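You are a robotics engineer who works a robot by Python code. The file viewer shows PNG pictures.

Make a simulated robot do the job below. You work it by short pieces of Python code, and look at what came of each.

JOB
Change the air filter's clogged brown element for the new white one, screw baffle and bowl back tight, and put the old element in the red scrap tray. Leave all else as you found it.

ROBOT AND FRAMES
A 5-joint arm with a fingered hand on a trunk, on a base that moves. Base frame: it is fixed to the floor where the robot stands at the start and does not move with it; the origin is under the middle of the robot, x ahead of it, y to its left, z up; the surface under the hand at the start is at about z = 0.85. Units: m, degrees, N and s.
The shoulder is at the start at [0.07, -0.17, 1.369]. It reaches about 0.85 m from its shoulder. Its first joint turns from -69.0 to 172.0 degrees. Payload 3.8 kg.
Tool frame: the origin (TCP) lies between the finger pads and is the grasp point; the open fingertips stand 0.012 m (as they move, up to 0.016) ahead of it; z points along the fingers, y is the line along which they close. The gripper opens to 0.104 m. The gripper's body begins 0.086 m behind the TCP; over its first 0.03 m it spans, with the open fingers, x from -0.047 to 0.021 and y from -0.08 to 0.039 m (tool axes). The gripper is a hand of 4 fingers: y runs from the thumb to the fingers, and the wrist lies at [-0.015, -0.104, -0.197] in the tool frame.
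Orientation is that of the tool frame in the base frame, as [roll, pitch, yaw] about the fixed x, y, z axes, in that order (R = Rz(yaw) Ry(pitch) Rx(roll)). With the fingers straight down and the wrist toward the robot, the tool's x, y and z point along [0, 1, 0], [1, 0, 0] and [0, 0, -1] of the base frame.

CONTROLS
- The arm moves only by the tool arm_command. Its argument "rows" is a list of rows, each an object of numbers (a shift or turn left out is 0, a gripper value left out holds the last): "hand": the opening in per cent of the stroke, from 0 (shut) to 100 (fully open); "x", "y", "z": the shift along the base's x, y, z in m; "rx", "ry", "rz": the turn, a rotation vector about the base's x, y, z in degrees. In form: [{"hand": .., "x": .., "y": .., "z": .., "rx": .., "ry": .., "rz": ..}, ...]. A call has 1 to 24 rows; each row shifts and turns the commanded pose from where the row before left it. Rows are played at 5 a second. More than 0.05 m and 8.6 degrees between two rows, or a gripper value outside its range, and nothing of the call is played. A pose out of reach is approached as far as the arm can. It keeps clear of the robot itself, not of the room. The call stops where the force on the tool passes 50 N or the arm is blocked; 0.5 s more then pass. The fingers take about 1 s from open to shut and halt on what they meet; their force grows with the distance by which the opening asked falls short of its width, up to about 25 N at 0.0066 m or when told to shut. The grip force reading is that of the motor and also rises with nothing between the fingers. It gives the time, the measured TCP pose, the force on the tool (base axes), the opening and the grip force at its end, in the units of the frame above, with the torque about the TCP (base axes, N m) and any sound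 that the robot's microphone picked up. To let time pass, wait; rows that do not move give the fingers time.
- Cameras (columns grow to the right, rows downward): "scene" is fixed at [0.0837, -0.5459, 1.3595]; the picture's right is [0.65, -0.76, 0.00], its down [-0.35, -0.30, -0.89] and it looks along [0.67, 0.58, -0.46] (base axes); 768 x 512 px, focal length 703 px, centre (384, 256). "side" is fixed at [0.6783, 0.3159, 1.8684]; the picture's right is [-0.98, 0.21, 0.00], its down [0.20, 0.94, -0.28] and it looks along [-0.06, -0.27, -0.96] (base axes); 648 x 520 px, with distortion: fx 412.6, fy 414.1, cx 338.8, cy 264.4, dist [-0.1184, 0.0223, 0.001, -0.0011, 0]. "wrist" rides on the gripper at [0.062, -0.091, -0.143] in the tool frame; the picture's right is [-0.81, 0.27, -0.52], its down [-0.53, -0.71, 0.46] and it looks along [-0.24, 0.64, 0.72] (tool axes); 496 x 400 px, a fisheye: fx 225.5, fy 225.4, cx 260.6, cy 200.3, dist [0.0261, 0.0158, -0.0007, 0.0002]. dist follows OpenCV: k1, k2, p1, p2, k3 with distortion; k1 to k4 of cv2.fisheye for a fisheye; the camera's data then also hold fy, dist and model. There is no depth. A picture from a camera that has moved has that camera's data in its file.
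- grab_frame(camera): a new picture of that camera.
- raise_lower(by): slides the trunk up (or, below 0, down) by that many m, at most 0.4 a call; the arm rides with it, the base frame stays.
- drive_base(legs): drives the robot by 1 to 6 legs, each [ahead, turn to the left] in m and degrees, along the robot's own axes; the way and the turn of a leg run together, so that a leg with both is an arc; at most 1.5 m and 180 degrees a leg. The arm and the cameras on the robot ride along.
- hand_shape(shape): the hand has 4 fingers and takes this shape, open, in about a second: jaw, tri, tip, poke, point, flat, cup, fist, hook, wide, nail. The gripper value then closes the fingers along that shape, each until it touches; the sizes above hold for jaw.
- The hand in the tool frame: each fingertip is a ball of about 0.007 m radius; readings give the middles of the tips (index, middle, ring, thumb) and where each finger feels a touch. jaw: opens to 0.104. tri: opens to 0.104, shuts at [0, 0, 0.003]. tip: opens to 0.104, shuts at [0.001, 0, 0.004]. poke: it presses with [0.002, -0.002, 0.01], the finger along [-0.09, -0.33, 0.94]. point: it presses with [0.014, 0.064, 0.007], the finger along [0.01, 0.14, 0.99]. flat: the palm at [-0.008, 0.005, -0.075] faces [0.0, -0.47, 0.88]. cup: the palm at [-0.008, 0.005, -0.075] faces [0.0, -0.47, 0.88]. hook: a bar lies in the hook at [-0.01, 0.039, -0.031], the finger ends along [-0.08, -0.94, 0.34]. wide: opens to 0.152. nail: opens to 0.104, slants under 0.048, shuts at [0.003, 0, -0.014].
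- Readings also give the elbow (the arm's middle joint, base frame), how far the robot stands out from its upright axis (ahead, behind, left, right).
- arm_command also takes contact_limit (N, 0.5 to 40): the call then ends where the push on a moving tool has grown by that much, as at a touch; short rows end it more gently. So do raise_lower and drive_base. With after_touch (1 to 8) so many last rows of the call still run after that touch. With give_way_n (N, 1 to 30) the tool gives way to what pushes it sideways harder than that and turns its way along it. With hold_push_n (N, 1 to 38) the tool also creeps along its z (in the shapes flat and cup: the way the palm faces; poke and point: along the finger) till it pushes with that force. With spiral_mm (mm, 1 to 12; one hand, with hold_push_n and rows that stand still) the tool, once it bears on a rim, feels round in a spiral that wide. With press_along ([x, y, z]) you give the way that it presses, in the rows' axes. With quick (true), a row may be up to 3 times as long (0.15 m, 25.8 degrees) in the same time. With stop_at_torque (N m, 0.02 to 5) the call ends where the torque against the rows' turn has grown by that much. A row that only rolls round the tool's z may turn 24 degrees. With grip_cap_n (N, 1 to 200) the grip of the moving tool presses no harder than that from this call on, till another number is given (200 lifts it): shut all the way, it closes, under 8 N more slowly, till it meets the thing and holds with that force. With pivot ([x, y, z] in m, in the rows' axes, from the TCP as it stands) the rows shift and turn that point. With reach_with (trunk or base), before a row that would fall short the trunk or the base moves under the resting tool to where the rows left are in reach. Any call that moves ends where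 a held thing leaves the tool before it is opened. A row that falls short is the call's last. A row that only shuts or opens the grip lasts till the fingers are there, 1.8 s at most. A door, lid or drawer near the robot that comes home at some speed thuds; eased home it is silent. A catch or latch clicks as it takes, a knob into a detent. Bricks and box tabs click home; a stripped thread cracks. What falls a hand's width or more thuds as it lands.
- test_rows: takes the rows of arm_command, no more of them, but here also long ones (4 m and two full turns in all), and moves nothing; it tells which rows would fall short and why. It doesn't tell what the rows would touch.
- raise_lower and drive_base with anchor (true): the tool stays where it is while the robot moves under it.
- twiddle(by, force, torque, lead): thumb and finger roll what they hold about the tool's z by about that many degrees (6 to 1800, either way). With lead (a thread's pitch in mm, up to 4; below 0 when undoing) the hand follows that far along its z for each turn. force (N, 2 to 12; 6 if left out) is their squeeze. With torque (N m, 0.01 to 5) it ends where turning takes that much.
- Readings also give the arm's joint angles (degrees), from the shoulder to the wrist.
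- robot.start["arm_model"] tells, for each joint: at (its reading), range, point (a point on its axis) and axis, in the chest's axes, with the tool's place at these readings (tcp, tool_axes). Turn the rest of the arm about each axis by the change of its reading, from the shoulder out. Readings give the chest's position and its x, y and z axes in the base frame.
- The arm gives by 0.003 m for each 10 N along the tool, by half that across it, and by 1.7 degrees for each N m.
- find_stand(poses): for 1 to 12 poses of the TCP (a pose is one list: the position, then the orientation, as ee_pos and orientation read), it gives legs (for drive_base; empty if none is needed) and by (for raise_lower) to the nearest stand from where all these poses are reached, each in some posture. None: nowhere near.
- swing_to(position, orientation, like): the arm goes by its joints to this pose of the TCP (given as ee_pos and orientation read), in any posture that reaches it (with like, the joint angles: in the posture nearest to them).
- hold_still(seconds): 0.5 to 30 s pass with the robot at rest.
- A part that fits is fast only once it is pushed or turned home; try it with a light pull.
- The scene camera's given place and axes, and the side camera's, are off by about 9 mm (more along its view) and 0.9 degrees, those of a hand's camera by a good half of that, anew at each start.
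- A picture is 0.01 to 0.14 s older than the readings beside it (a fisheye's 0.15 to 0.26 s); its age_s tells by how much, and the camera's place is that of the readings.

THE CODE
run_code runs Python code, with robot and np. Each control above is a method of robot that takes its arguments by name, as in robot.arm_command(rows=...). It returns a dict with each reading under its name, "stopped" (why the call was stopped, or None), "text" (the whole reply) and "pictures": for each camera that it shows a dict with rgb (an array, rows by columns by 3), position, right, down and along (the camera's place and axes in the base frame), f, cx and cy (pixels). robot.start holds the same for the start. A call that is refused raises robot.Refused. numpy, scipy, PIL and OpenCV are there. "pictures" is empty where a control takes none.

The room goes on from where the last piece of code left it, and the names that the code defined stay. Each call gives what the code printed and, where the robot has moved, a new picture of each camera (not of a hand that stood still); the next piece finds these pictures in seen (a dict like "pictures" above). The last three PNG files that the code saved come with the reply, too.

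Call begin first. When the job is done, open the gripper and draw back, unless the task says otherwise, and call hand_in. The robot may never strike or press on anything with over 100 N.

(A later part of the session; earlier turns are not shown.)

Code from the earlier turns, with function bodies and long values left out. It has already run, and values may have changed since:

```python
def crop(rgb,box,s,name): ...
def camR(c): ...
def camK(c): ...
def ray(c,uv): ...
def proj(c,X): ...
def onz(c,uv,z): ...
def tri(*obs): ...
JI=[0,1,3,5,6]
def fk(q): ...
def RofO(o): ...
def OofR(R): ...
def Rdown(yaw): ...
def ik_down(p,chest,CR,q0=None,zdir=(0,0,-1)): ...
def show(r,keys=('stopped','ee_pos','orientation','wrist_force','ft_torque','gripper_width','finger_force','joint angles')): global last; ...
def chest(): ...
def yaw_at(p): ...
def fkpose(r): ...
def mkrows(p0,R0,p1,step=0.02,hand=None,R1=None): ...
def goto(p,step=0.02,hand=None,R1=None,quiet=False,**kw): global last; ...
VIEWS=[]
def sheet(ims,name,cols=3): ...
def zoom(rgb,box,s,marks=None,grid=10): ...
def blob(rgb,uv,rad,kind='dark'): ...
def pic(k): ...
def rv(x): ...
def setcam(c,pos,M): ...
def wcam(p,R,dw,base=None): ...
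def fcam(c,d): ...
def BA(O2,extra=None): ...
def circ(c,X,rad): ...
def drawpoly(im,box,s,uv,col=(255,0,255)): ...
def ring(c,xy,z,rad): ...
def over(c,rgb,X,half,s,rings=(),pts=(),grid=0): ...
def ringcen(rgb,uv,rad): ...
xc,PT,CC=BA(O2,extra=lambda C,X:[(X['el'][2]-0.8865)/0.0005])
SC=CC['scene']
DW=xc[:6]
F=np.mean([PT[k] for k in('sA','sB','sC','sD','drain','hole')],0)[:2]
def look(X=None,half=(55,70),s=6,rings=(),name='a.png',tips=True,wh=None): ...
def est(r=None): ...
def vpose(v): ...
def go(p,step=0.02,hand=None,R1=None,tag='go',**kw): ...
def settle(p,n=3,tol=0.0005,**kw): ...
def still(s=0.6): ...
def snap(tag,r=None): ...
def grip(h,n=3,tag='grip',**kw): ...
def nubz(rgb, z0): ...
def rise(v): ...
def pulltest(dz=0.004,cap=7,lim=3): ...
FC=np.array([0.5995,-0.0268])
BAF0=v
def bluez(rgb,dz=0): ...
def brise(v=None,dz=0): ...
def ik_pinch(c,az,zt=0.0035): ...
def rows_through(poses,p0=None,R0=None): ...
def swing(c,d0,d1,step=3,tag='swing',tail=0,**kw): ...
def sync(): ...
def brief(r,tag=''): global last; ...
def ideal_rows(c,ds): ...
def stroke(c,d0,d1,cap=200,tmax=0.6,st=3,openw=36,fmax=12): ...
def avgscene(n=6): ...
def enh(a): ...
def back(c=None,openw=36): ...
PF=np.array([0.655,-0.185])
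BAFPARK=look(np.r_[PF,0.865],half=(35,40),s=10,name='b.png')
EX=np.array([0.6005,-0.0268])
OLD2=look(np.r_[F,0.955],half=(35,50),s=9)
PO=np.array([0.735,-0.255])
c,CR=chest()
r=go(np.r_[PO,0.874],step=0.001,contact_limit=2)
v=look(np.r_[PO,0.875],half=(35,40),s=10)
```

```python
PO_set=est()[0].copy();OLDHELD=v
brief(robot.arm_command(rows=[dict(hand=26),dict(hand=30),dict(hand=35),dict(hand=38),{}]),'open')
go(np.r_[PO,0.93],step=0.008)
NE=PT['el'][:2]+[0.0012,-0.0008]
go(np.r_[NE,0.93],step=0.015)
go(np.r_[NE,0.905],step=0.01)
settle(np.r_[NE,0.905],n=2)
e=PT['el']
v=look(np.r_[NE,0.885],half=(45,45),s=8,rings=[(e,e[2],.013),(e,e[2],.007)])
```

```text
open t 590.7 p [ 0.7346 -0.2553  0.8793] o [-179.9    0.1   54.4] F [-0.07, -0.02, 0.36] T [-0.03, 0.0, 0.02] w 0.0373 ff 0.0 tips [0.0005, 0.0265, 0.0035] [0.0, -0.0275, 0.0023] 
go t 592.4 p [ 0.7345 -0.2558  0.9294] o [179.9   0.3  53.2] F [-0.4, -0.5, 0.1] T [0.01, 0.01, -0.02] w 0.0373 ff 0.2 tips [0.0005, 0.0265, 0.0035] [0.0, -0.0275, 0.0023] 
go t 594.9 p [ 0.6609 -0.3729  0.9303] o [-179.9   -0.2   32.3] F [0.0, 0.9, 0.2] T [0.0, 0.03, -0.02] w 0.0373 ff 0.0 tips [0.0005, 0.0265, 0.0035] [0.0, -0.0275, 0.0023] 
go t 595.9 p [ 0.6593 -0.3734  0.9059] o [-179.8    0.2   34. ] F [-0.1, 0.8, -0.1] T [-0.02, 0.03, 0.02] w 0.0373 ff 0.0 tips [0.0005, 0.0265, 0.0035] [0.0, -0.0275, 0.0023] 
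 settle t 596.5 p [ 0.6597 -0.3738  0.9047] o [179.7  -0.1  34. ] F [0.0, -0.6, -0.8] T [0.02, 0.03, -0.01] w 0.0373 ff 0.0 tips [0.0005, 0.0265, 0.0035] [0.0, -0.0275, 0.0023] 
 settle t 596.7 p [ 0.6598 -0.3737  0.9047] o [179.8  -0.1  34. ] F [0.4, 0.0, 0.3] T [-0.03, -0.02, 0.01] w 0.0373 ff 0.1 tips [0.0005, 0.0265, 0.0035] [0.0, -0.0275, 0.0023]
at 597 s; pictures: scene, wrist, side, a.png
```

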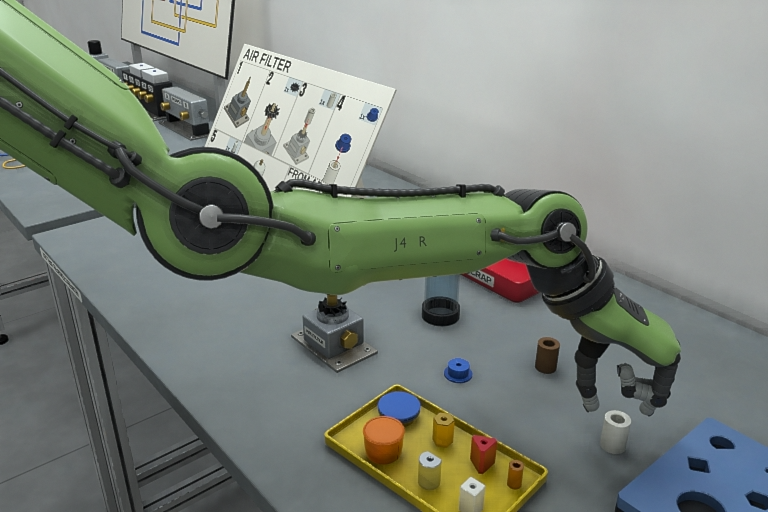

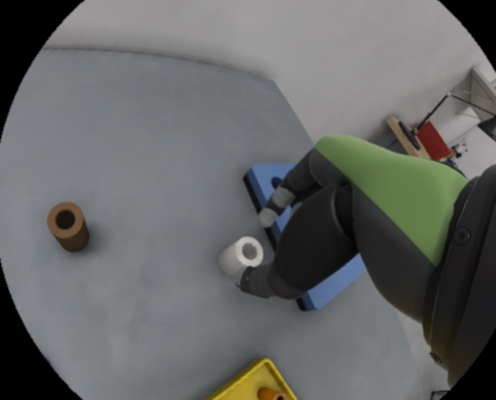

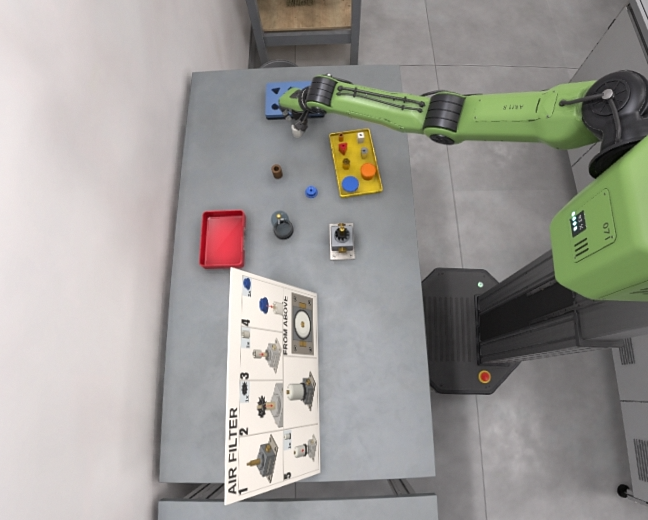

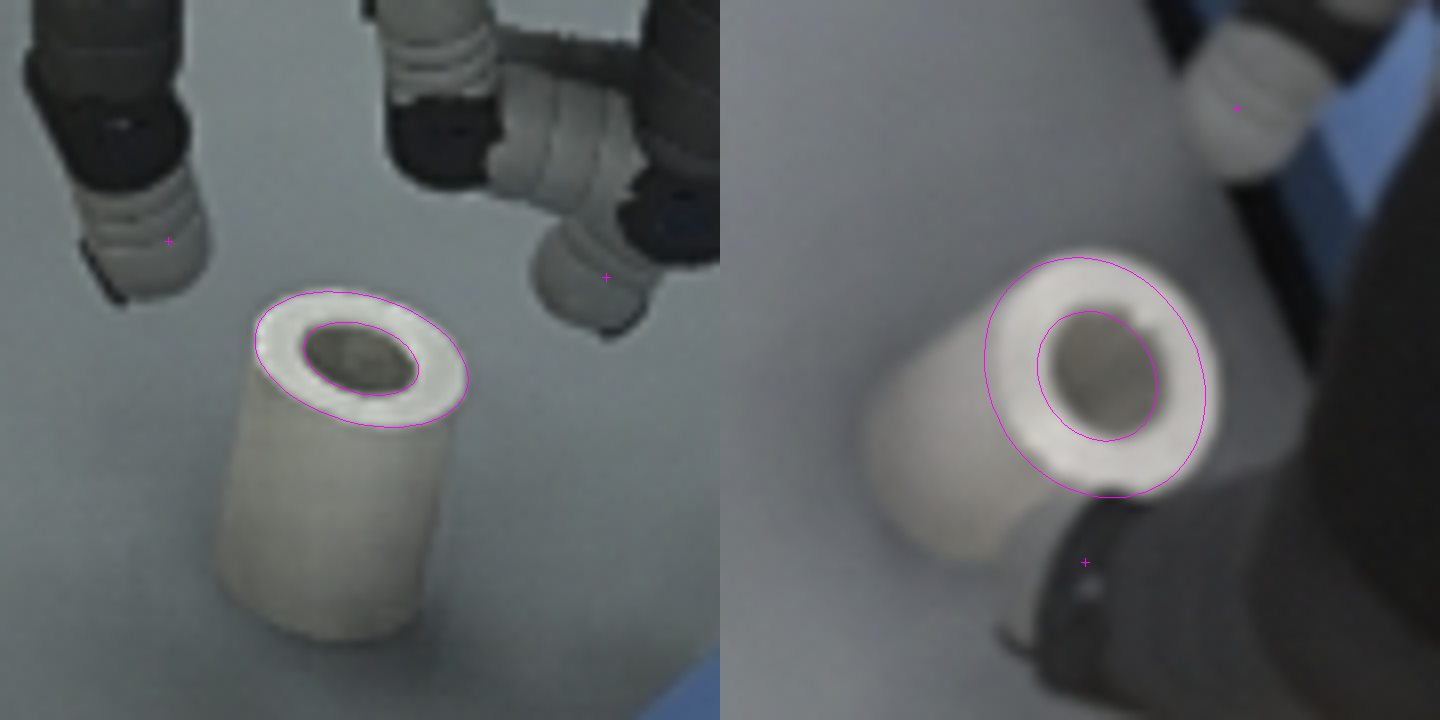

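```python
go(np.r_[NE,0.8802],step=0.004,contact_limit=3)
settle(np.r_[NE,0.8802],n=2)
still()
v=snap('x');VIEWS.pop()
bw=(225,215,295,285)
uo=blob(OLDHELD['pics']['wrist']['rgb'],(264,241),11,'dark');un=ringcen(v['pics']['wrist']['rgb'],(263,242),17)
print(uo,un)
sheet([zoom(OLDHELD['pics']['wrist']['rgb'],bw,10,[uo]),zoom(v['pics']['wrist']['rgb'],bw,10,[un,uo])],'a.png',2)
WT=wcam(np.zeros(3),np.eye(3),DW)  # wrist camera in the tool frame
def intool(uv,z): return onz(WT,uv,z)
print(intool(uo,-0.0063),intool(un,-0.0063))
```

```text
go t 598.5 p [ 0.6596 -0.3739  0.8802] o [-179.6    0.    35.4] F [0.9, -1.0, -0.1] T [0.0, -0.03, 0.0] w 0.0373 ff 0.0 tips [0.0005, 0.0265, 0.0035] [0.0, -0.0275, 0.0023] 
 settle t 599.0 p [ 0.659  -0.3732  0.8799] o [180.   -0.1  35.5] F [-0.2, -0.6, 0.7] T [0.01, 0.01, -0.02] w 0.0373 ff 0.1 tips [0.0005, 0.0265, 0.0035] [0.0, -0.0275, 0.0023] 
 settle t 599.4 p [ 0.6594 -0.3745  0.8811] o [180.   -0.   35.5] F [0.6, 0.1, 0.2] T [-0.01, 0.02, -0.01] w 0.0373 ff 0.0 tips [0.0005, 0.0265, 0.0035] [0.0, -0.0275, 0.0023] 
still t 600.0 p [ 0.6594 -0.3745  0.8811] o [180.   -0.   35.5] F [0.01, -0.01, 0.48] T [0.02, -0.02, 0.03] w 0.0373 ff 0.0 tips [0.0005, 0.0265, 0.0035] [0.0, -0.0275, 0.0023] 
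[260.9403 242.734 ] [259.3164 241.787 ]
[ 0.001  -0.0031 -0.0063] [ 0.0025 -0.0031 -0.0063]
at 600 s; pictures: scene, wrist, side, a.png
```

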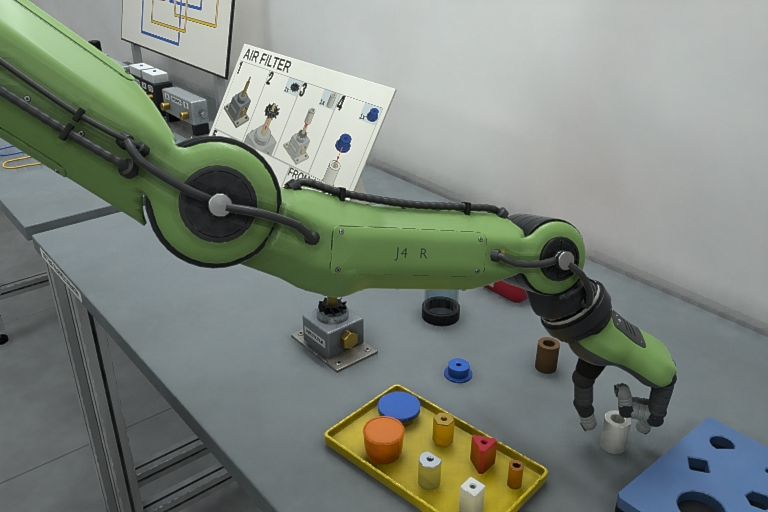

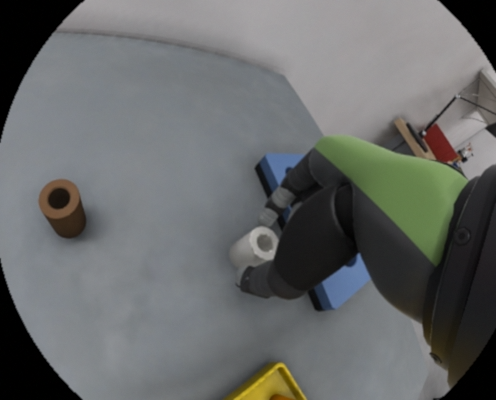

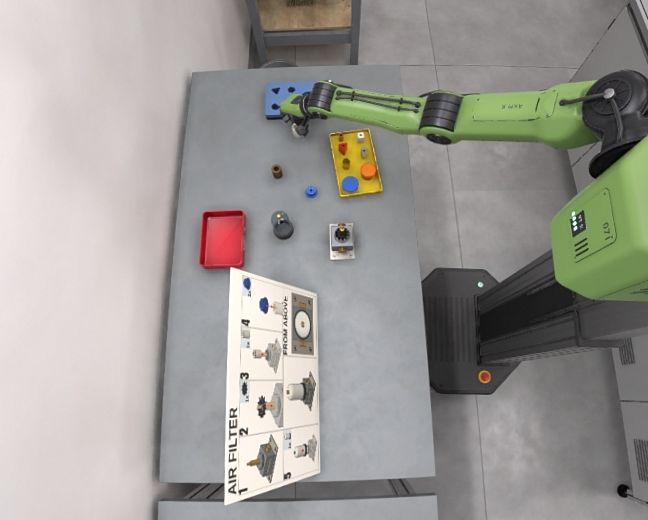

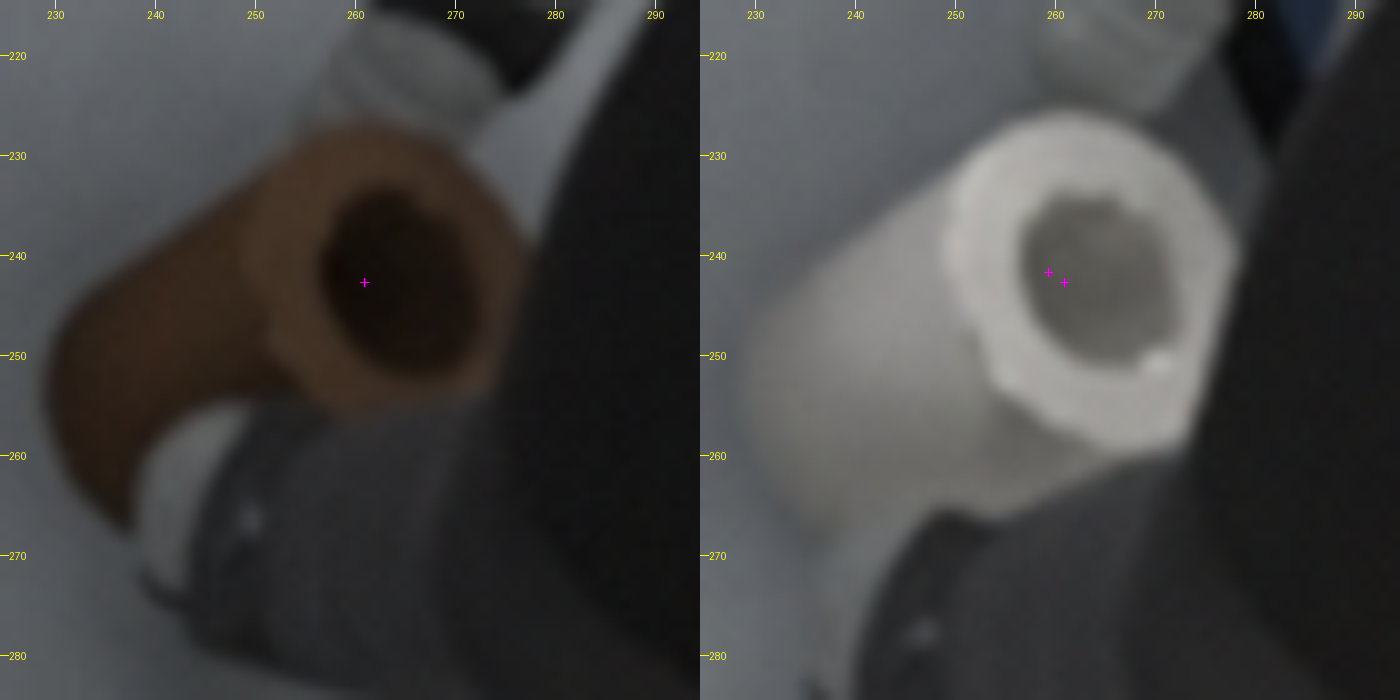

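```python
grip(30,n=1)
grip(0,grip_cap_n=5)
go(np.r_[NE,0.92],step=0.005)
go(np.r_[NE,0.99],step=0.015)
go([0.63,-0.2,1.0],step=0.015)
go(np.r_[EX,1.0],step=0.015)
settle(np.r_[EX,0.997],n=3)
still()
v=look(np.r_[F,0.955],half=(35,50),s=9)
sheet([zoom(OLD2['pics']['wrist']['rgb'],(205,215,295,295),8),zoom(v['pics']['wrist']['rgb'],(205,215,295,295),8)],'b.png',2)
```

```text
grip t 601.1 p [ 0.6594 -0.3745  0.8811] o [180.   -0.   35.5] F [-0.18, 0.2, -0.09] T [0.01, -0.01, -0.02] w 0.0318 ff 0.1 tips [0.0014, 0.022, 0.0034] [0.0, -0.0229, 0.0025] 
grip t 602.6 p [ 0.6594 -0.3745  0.881 ] o [180.    0.   35.5] F [0.35, -0.15, 0.0] T [0.02, -0.01, 0.0] w 0.0226 ff 5.0 tips [0.0002, 0.0178, 0.0042] [0.0006, -0.0182, 0.0027] 
     >> touch: [[0.0012, 0.0127, 0.0039], -, -, [-0.0002, -0.0123, 0.0031]]
go t 604.5 p [ 0.6587 -0.3732  0.9201] o [179.8   0.1  33.3] F [0.2, -0.5, 0.4] T [0.01, -0.03, 0.03] w 0.0226 ff 4.9 tips [0.0002, 0.0178, 0.0042] [0.0006, -0.0182, 0.0027] 
     >> touch: [[0.0007, 0.0133, 0.0038], -, -, [0.0, -0.0121, 0.0032]]
go t 606.0 p [ 0.6602 -0.3738  0.9896] o [-180.    -0.1   29. ] F [-0.9, -0.2, 0.0] T [0.0, 0.03, 0.03] w 0.0226 ff 5.1 tips [0.0002, 0.0178, 0.0042] [0.0006, -0.0182, 0.0027] 
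     >> touch: [[0.0011, 0.0129, 0.0043], -, -, [0.0003, -0.0116, 0.003]]
go t 608.8 p [ 0.6303 -0.1991  1.0007] o [-179.7    0.1   48.8] F [-0.1, 0.2, -1.1] T [-0.05, 0.01, 0.01] w 0.0226 ff 5.4 tips [0.0002, 0.0178, 0.0042] [0.0006, -0.0182, 0.0027] 
     >> touch: [[0.0011, 0.0127, 0.0041], -, -, [-0.0005, -0.0124, 0.0028]]
go t 611.8 p [ 0.6015 -0.0267  1.001 ] o [179.9  -0.1  80.8] F [-0.4, 0.2, -0.6] T [-0.01, -0.02, 0.02] w 0.0205 ff 4.7 tips [0.0002, 0.0178, 0.0042] [0.0015, -0.0177, 0.0035] 
     >> touch: [[0.0008, 0.0131, 0.0041], -, -, [-0.0001, -0.0122, 0.003]]
 settle t 612.3 p [ 0.5998 -0.0264  0.9963] o [180.   -0.1  80.8] F [0.7, -0.7, -0.1] T [0.03, 0.02, -0.01] w 0.0205 ff 5.2 tips [0.0002, 0.0178, 0.0042] [0.0015, -0.0177, 0.0035] 
     >> touch: [[0.0008, 0.0129, 0.0039], -, -, [0.001, -0.0112, 0.002]]
 settle t 612.6 p [ 0.5997 -0.0269  0.9962] o [180.   -0.1  80.8] F [-0.7, 0.3, 0.1] T [0.01, 0.02, 0.0] w 0.0205 ff 5.3 tips [0.0002, 0.0178, 0.0042] [0.0015, -0.0177, 0.0035] 
     >> touch: [[0.002, 0.0135, 0.0035], -, -, [-0.0003, -0.0122, 0.0029]]
 settle t 613.0 p [ 0.6014 -0.027   0.9972] o [180.    0.1  81. ] F [-1.3, -0.3, 1.0] T [0.01, 0.02, -0.01] w 0.0205 ff 5.0 tips [0.0002, 0.0178, 0.0042] [0.0015, -0.0177, 0.0035] 
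     >> touch: [[0.0, 0.0127, 0.0041], -, -, [0.0, -0.0113, 0.0039]]
still t 613.6 p [ 0.6016 -0.0271  0.9968] o [180.    0.2  81.1] F [0.23, 0.06, -0.06] T [-0.01, -0.04, -0.01] w 0.0205 ff 4.8 tips [0.0002, 0.0178, 0.0042] [0.0015, -0.0177, 0.0035] 
     >> touch: [[0.0009, 0.0127, 0.004], -, -, [-0.0002, -0.0117, 0.0023]]
at 614 s; pictures: scene, wrist, side, a.png, b.png
```

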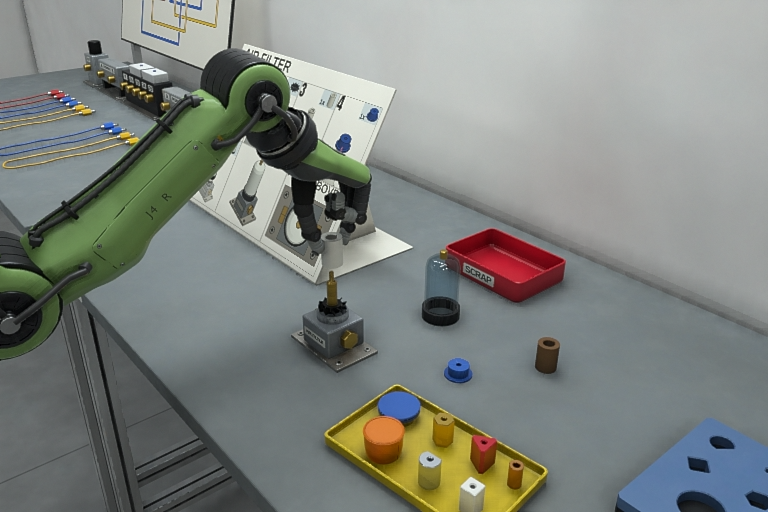

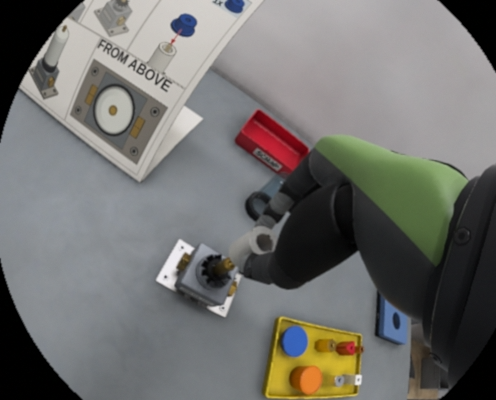

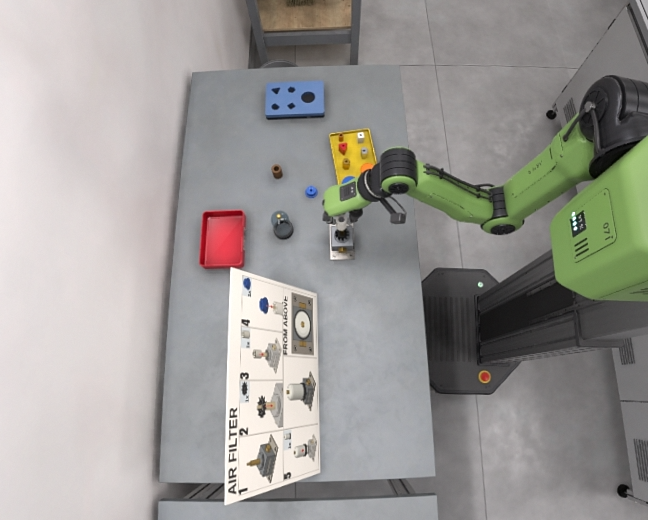

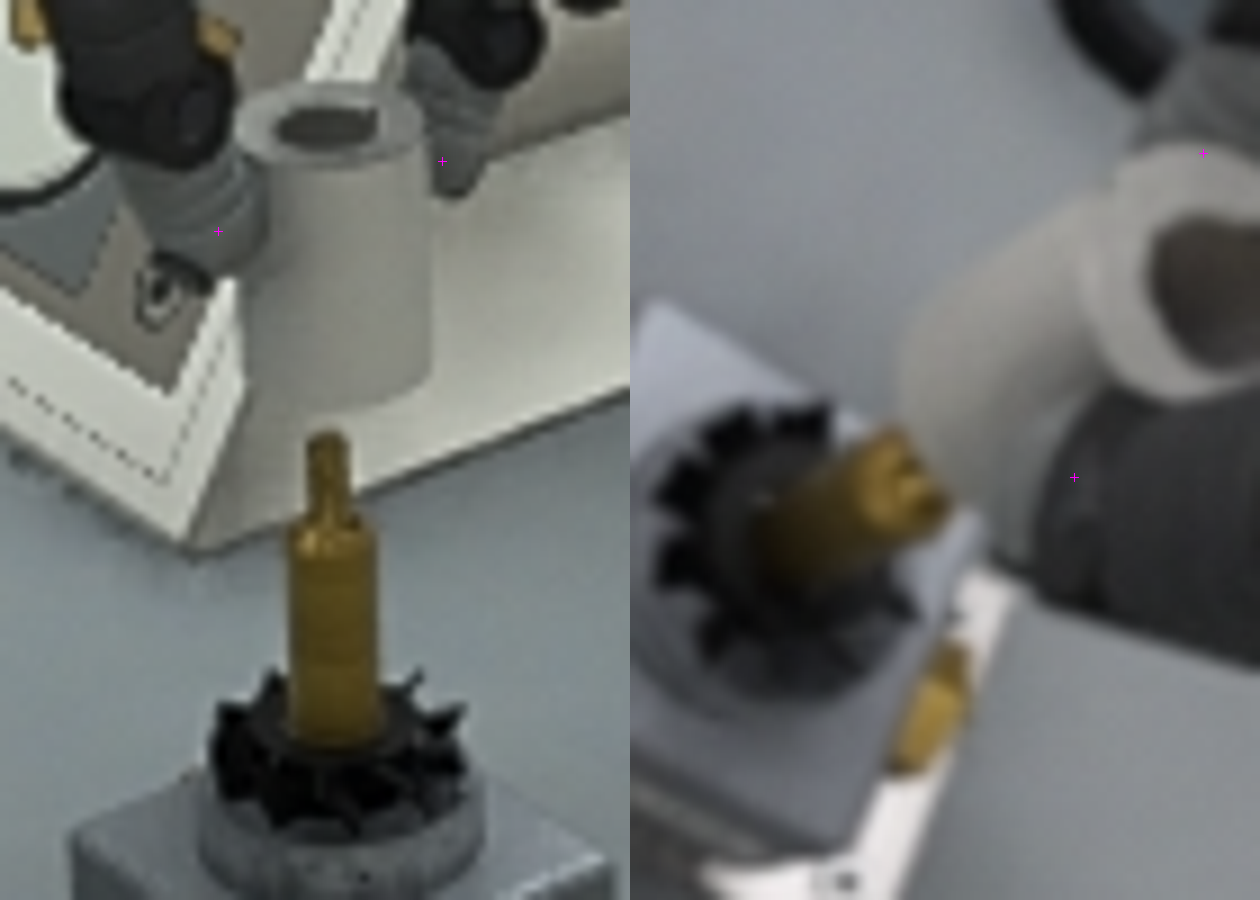

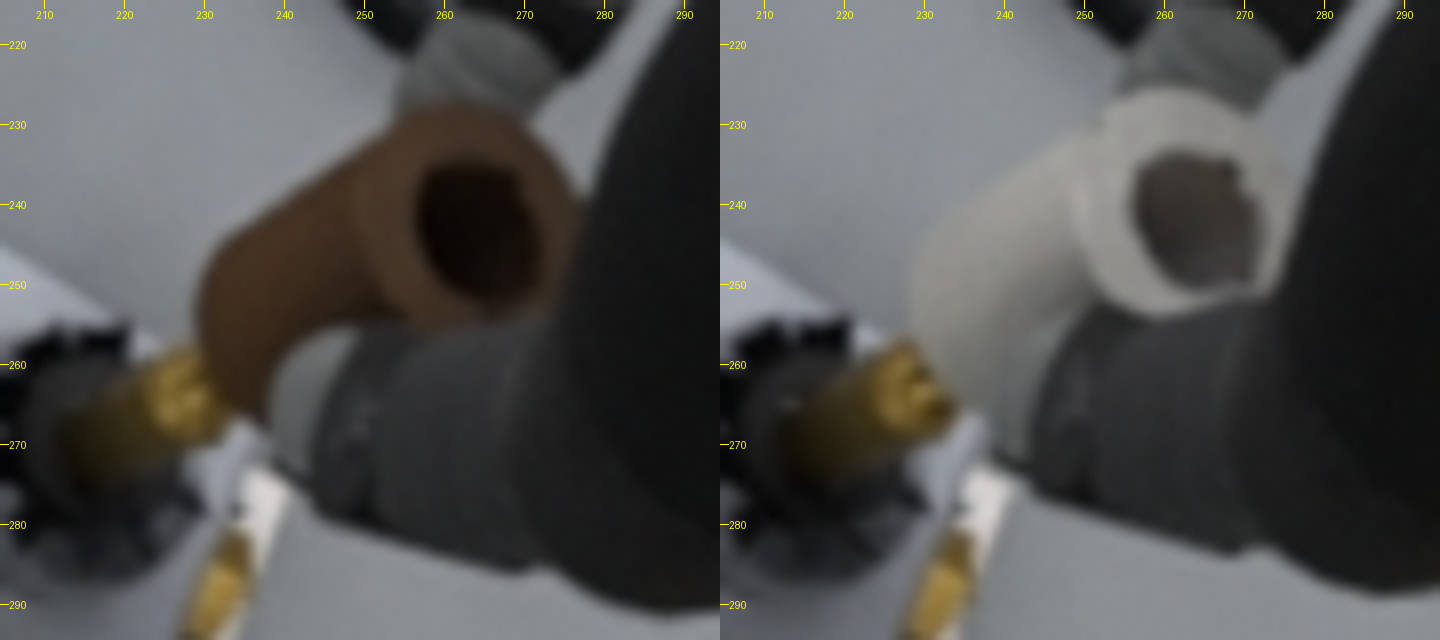

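```python
EX2=np.array([0.5996,-0.0268])
go(np.r_[EX2,0.992],step=0.002)
r=go(np.r_[EX2,0.981],step=0.002,contact_limit=2)
v=look(np.r_[F,0.95],half=(35,45),s=9,rings=[(F,.9505,.013)])
```

```text
go t 614.7 p [ 0.5991 -0.0269  0.9926] o [-180.    -0.1   80.7] F [0.1, 0.0, 0.1] T [-0.01, 0.0, 0.01] w 0.0188 ff 5.3 tips [0.0002, 0.0178, 0.0042] [-0.0003, -0.0169, 0.0029] 
     >> touch: [[0.0019, 0.0137, 0.0044], -, -, [-0.0003, -0.0111, 0.003]]
go t 616.4 p [ 0.5993 -0.0266  0.9811] o [-180.     0.    80.7] F [-0.5, 0.3, -0.2] T [-0.01, -0.02, -0.01] w 0.0187 ff 4.6 tips [0.0002, 0.0178, 0.0042] [-0.0003, -0.0169, 0.0029] 
     >> touch: [[0.0012, 0.0132, 0.0045], -, -, [-0.0009, -0.0116, 0.003]]
at 616 s; pictures: scene, wrist, side, a.png
```

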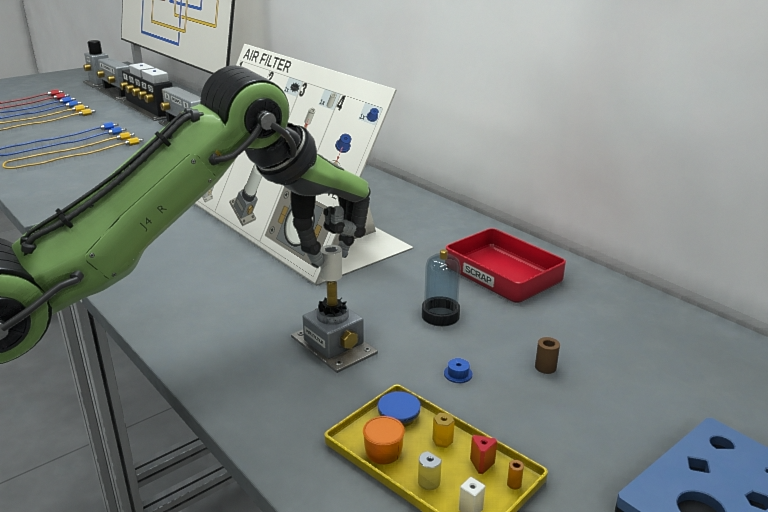

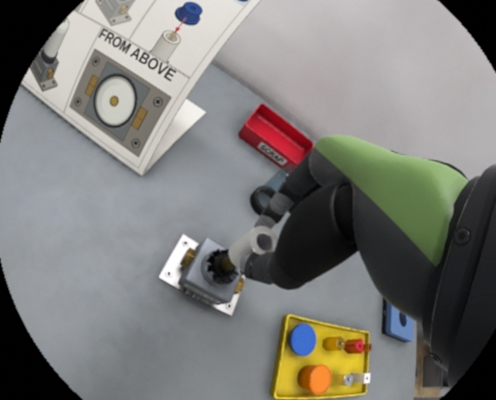

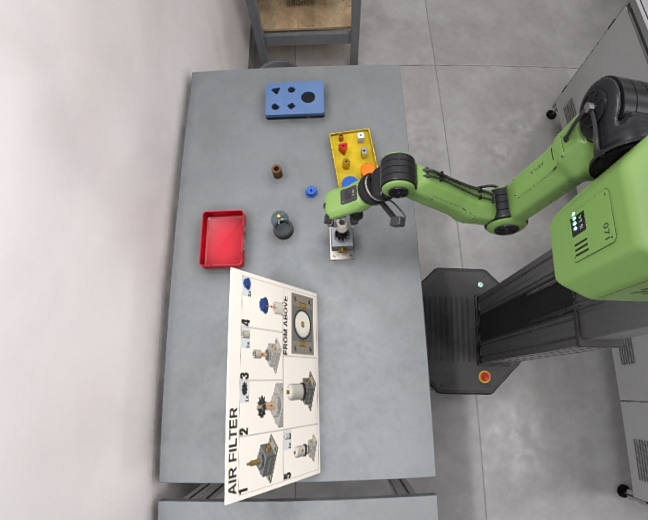

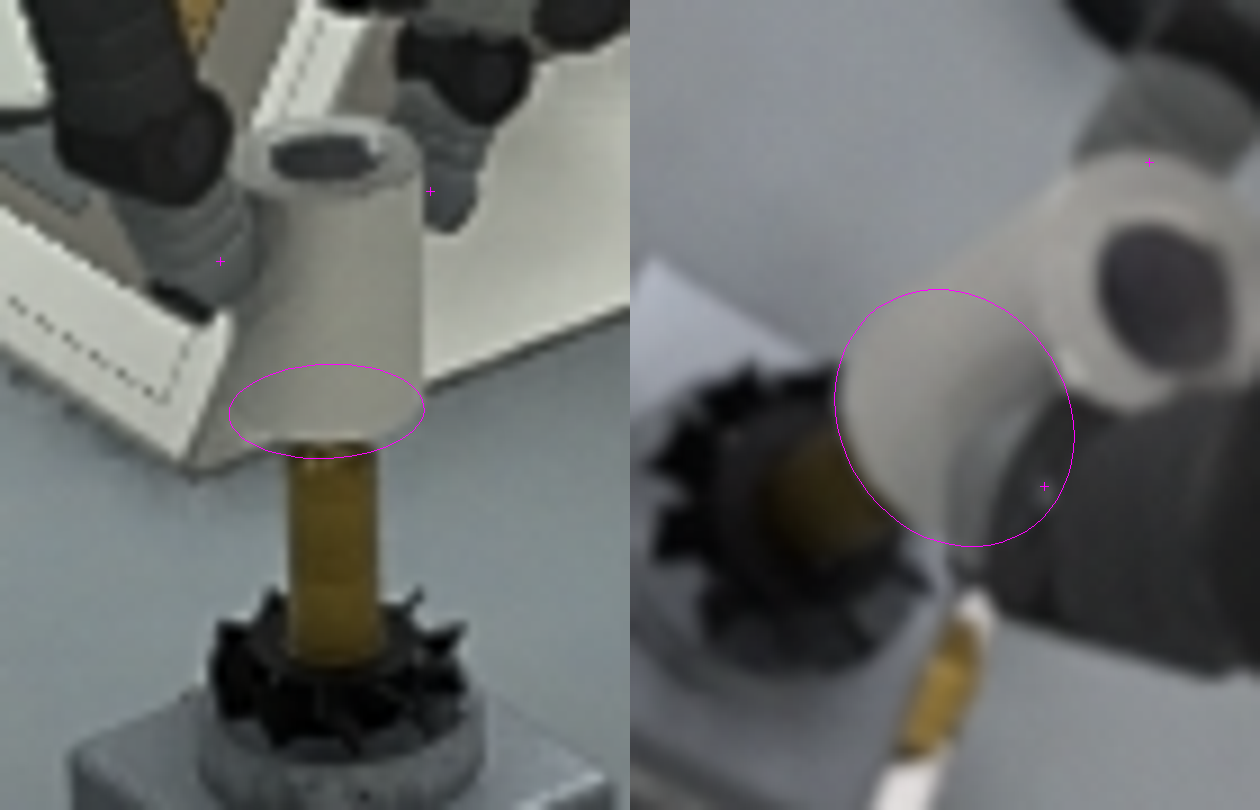

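```python
r=go(np.r_[0.5995,-0.027,0.962],step=0.0015,contact_limit=2.5)
if not r['stopped']:
    r=go(np.r_[0.5995,-0.027,0.939],step=0.0015,contact_limit=2.5)
still()
v=look(np.r_[F,0.94],half=(35,40),s=10,rings=[(F,.9505,.013)])
```

```text
go t 619.3 p [ 0.6    -0.0268  0.962 ] o [-180.     0.1   80.7] F [-0.7, 0.8, 0.1] T [0.0, -0.02, 0.04] w 0.0196 ff 5.1 tips [0.0002, 0.0178, 0.0042] [0.0011, -0.0165, 0.0028] 
     >> touch: [[0.0009, 0.0138, 0.0038], -, -, [0.0005, -0.0114, 0.0028]]
go t 622.9 p [ 0.599  -0.0269  0.9432] o [180.    0.   80.3] F [0.5, 0.4, 1.5] T [0.03, 0.0, 0.0] w 0.0203 ff 5.4 tips [0.0002, 0.0178, 0.0042] [-0.0005, -0.0188, 0.0024] STOP stopped in row 15: the force on the tool changed by as much as was asked; the commanded pose now lies on the row's line, as far along as the tool got
     >> touch: [[0.0009, 0.0128, 0.0039], -, -, [0.0001, -0.0122, 0.0035]]
still t 623.5 p [ 0.5989 -0.0268  0.9427] o [-180.     0.    80.3] F [0.04, 0.12, 1.55] T [-0.03, 0.02, -0.01] w 0.0203 ff 5.3 tips [0.0002, 0.0178, 0.0042] [-0.0005, -0.0188, 0.0024] 
     >> touch: [[0.0012, 0.0129, 0.0037], -, -, [-0.0008, -0.012, 0.0034]]
at 623 s; pictures: scene, wrist, side, a.png
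```

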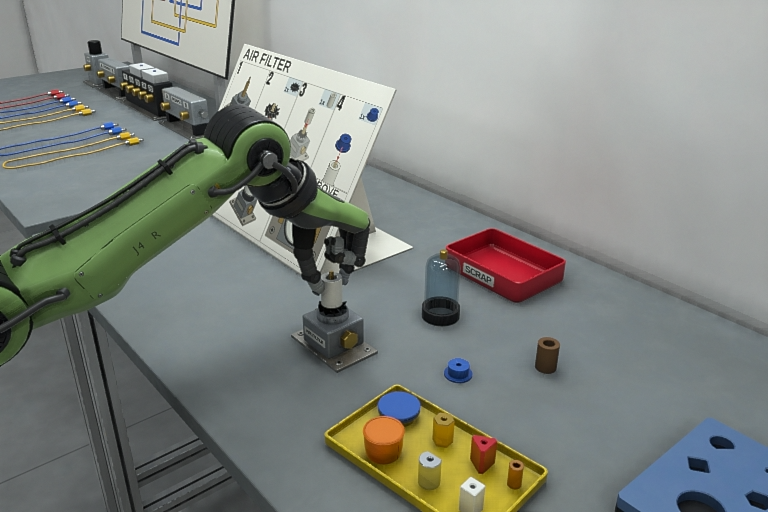

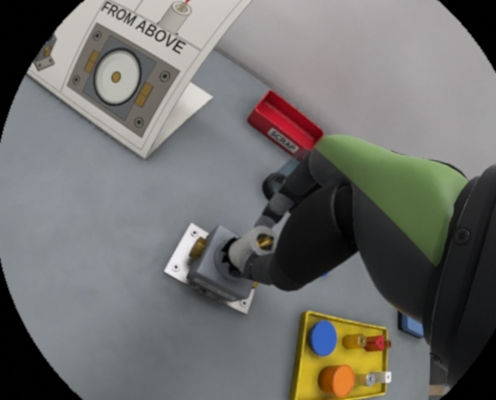

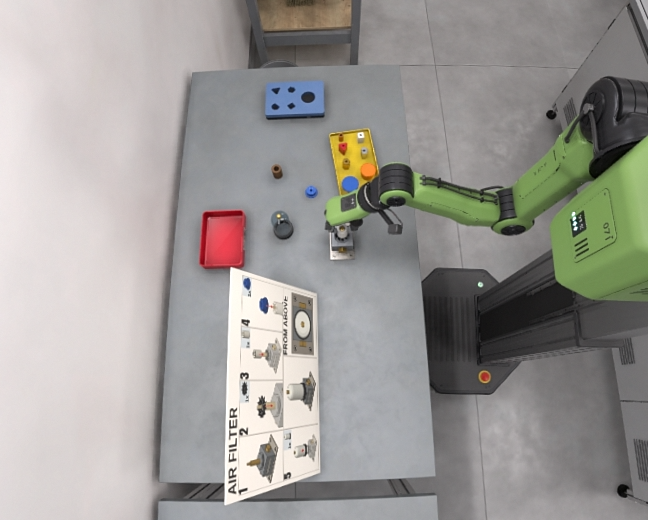

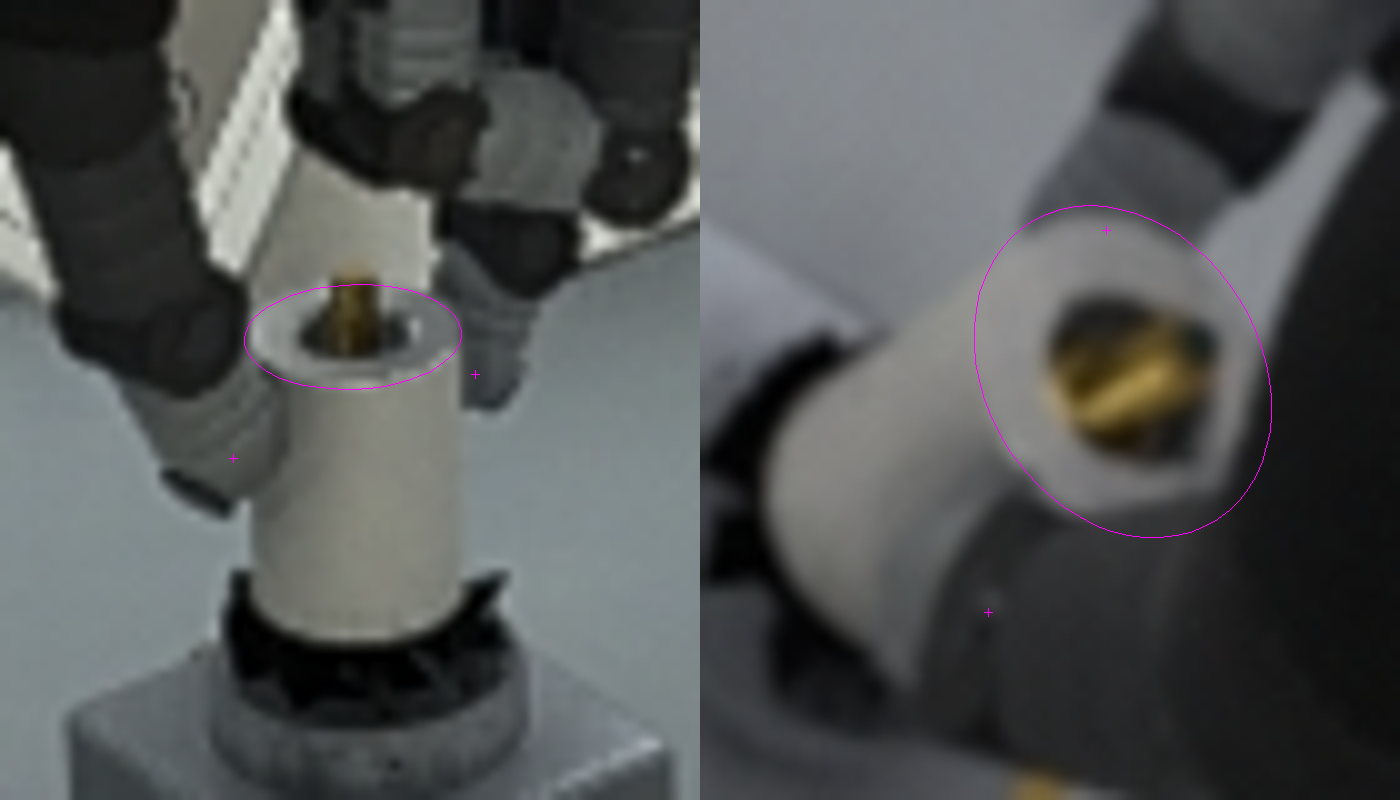

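```python
brief(robot.arm_command(rows=[dict(hand=26),dict(hand=30),dict(hand=35),dict(hand=38),{}]),'open')
go(np.r_[FC,0.99],step=0.006)
STEM1=look(np.r_[F,0.95],half=(35,40),s=10,name='b.png',rings=[(F,.9505,.013)])
us=blob(BAFPARK['pics']['scene']['rgb'],(458.5,364.5),4,'dark');uw=blob(BAFPARK['pics']['wrist']['rgb'],proj(BAFPARK['wc'],[.6535,-.183,.8665]),5,'dark')
X,er=tri((SC,us),(BAFPARK['wc'],uw));print(us,uw,X,er,onz(SC,us,.8665),onz(BAFPARK['wc'],uw,.8665))
PF2=np.array([0.6544,-0.1840])
go(np.r_[PF2,0.99],step=0.02)
go(np.r_[PF2,0.885],step=0.015)
settle(np.r_[PF2,0.885],n=1)
go(np.r_[PF2,0.8655],step=0.004,contact_limit=3)
settle(np.r_[PF2,0.8655],n=2)
v=snap('x');VIEWS.pop()
un=blob(v['pics']['wrist']['rgb'],(259,245),5,'dark');u0=blob(BAF0['pics']['wrist']['rgb'],(259,245),5,'dark');print(un,u0,intool(un,-0.001),intool(u0,-0.0024))
sheet([zoom(BAF0['pics']['wrist']['rgb'],bw,10,[u0]),zoom(v['pics']['wrist']['rgb'],bw,10,[un])],'a.png',2)
```

```text
open t 625.4 p [ 0.599  -0.0268  0.9426] o [-180.     0.    80.3] F [-0.03, 0.11, 0.17] T [0.0, 0.03, 0.0] w 0.0387 ff 0.0 tips [0.0001, 0.0268, 0.0038] [0.0, -0.0271, 0.003] 
go t 627.6 p [ 0.6009 -0.0269  0.9906] o [180.   -0.1  80.4] F [-0.7, -0.3, 0.9] T [-0.03, 0.03, 0.01] w 0.0388 ff 0.1 tips [0.0001, 0.0268, 0.0038] [0.0, -0.0271, 0.003] 
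[458.2386 364.2634] [240.6187 256.1337] [ 0.6504 -0.1835  0.8692] [0.0015, 0.0015] [ 0.6516 -0.1813  0.8665] [ 0.6522 -0.1862  0.8665]
go t 629.8 p [ 0.6537 -0.1829  0.9905] o [-179.8    0.1   54.2] F [-0.6, -0.1, 0.9] T [0.04, 0.02, -0.02] w 0.0388 ff 0.1 tips [0.0001, 0.0268, 0.0038] [0.0, -0.0271, 0.003] 
go t 631.8 p [ 0.6535 -0.1845  0.8828] o [-179.9   -0.1   57.3] F [-0.1, -0.5, 0.3] T [0.03, 0.01, 0.03] w 0.0388 ff 0.0 tips [0.0001, 0.0268, 0.0038] [0.0, -0.0271, 0.003] 
 settle t 632.3 p [ 0.6547 -0.184   0.8869] o [179.6   0.   57.8] F [0.4, 0.0, -0.6] T [0.01, 0.01, -0.02] w 0.0388 ff 0.0 tips [0.0001, 0.0268, 0.0038] [0.0, -0.0271, 0.003] 
go t 634.0 p [ 0.6546 -0.1842  0.8648] o [-179.8   -0.1   57.8] F [-0.3, -0.1, -0.6] T [0.01, 0.0, 0.01] w 0.0388 ff 0.0 tips [0.0001, 0.0268, 0.0038] [0.0, -0.0271, 0.003] 
 settle t 634.3 p [ 0.6553 -0.1845  0.8655] o [-179.9    0.1   58.1] F [-0.4, 0.1, 0.5] T [0.01, 0.03, 0.03] w 0.0388 ff 0.0 tips [0.0001, 0.0268, 0.0038] [0.0, -0.0271, 0.003] 
 settle t 634.9 p [ 0.6535 -0.1838  0.8655] o [-179.9    0.1   58.3] F [0.4, 0.3, 0.0] T [-0.02, 0.01, -0.01] w 0.0388 ff 0.1 tips [0.0001, 0.0268, 0.0038] [0.0, -0.0271, 0.003] 
[258.3647 246.8622] [260.9255 243.4201] [-0.0003 -0.0041 -0.001 ] [-0.0008 -0.0011 -0.0024]
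at 635 s; pictures: scene, wrist, side, b.png, a.png
```

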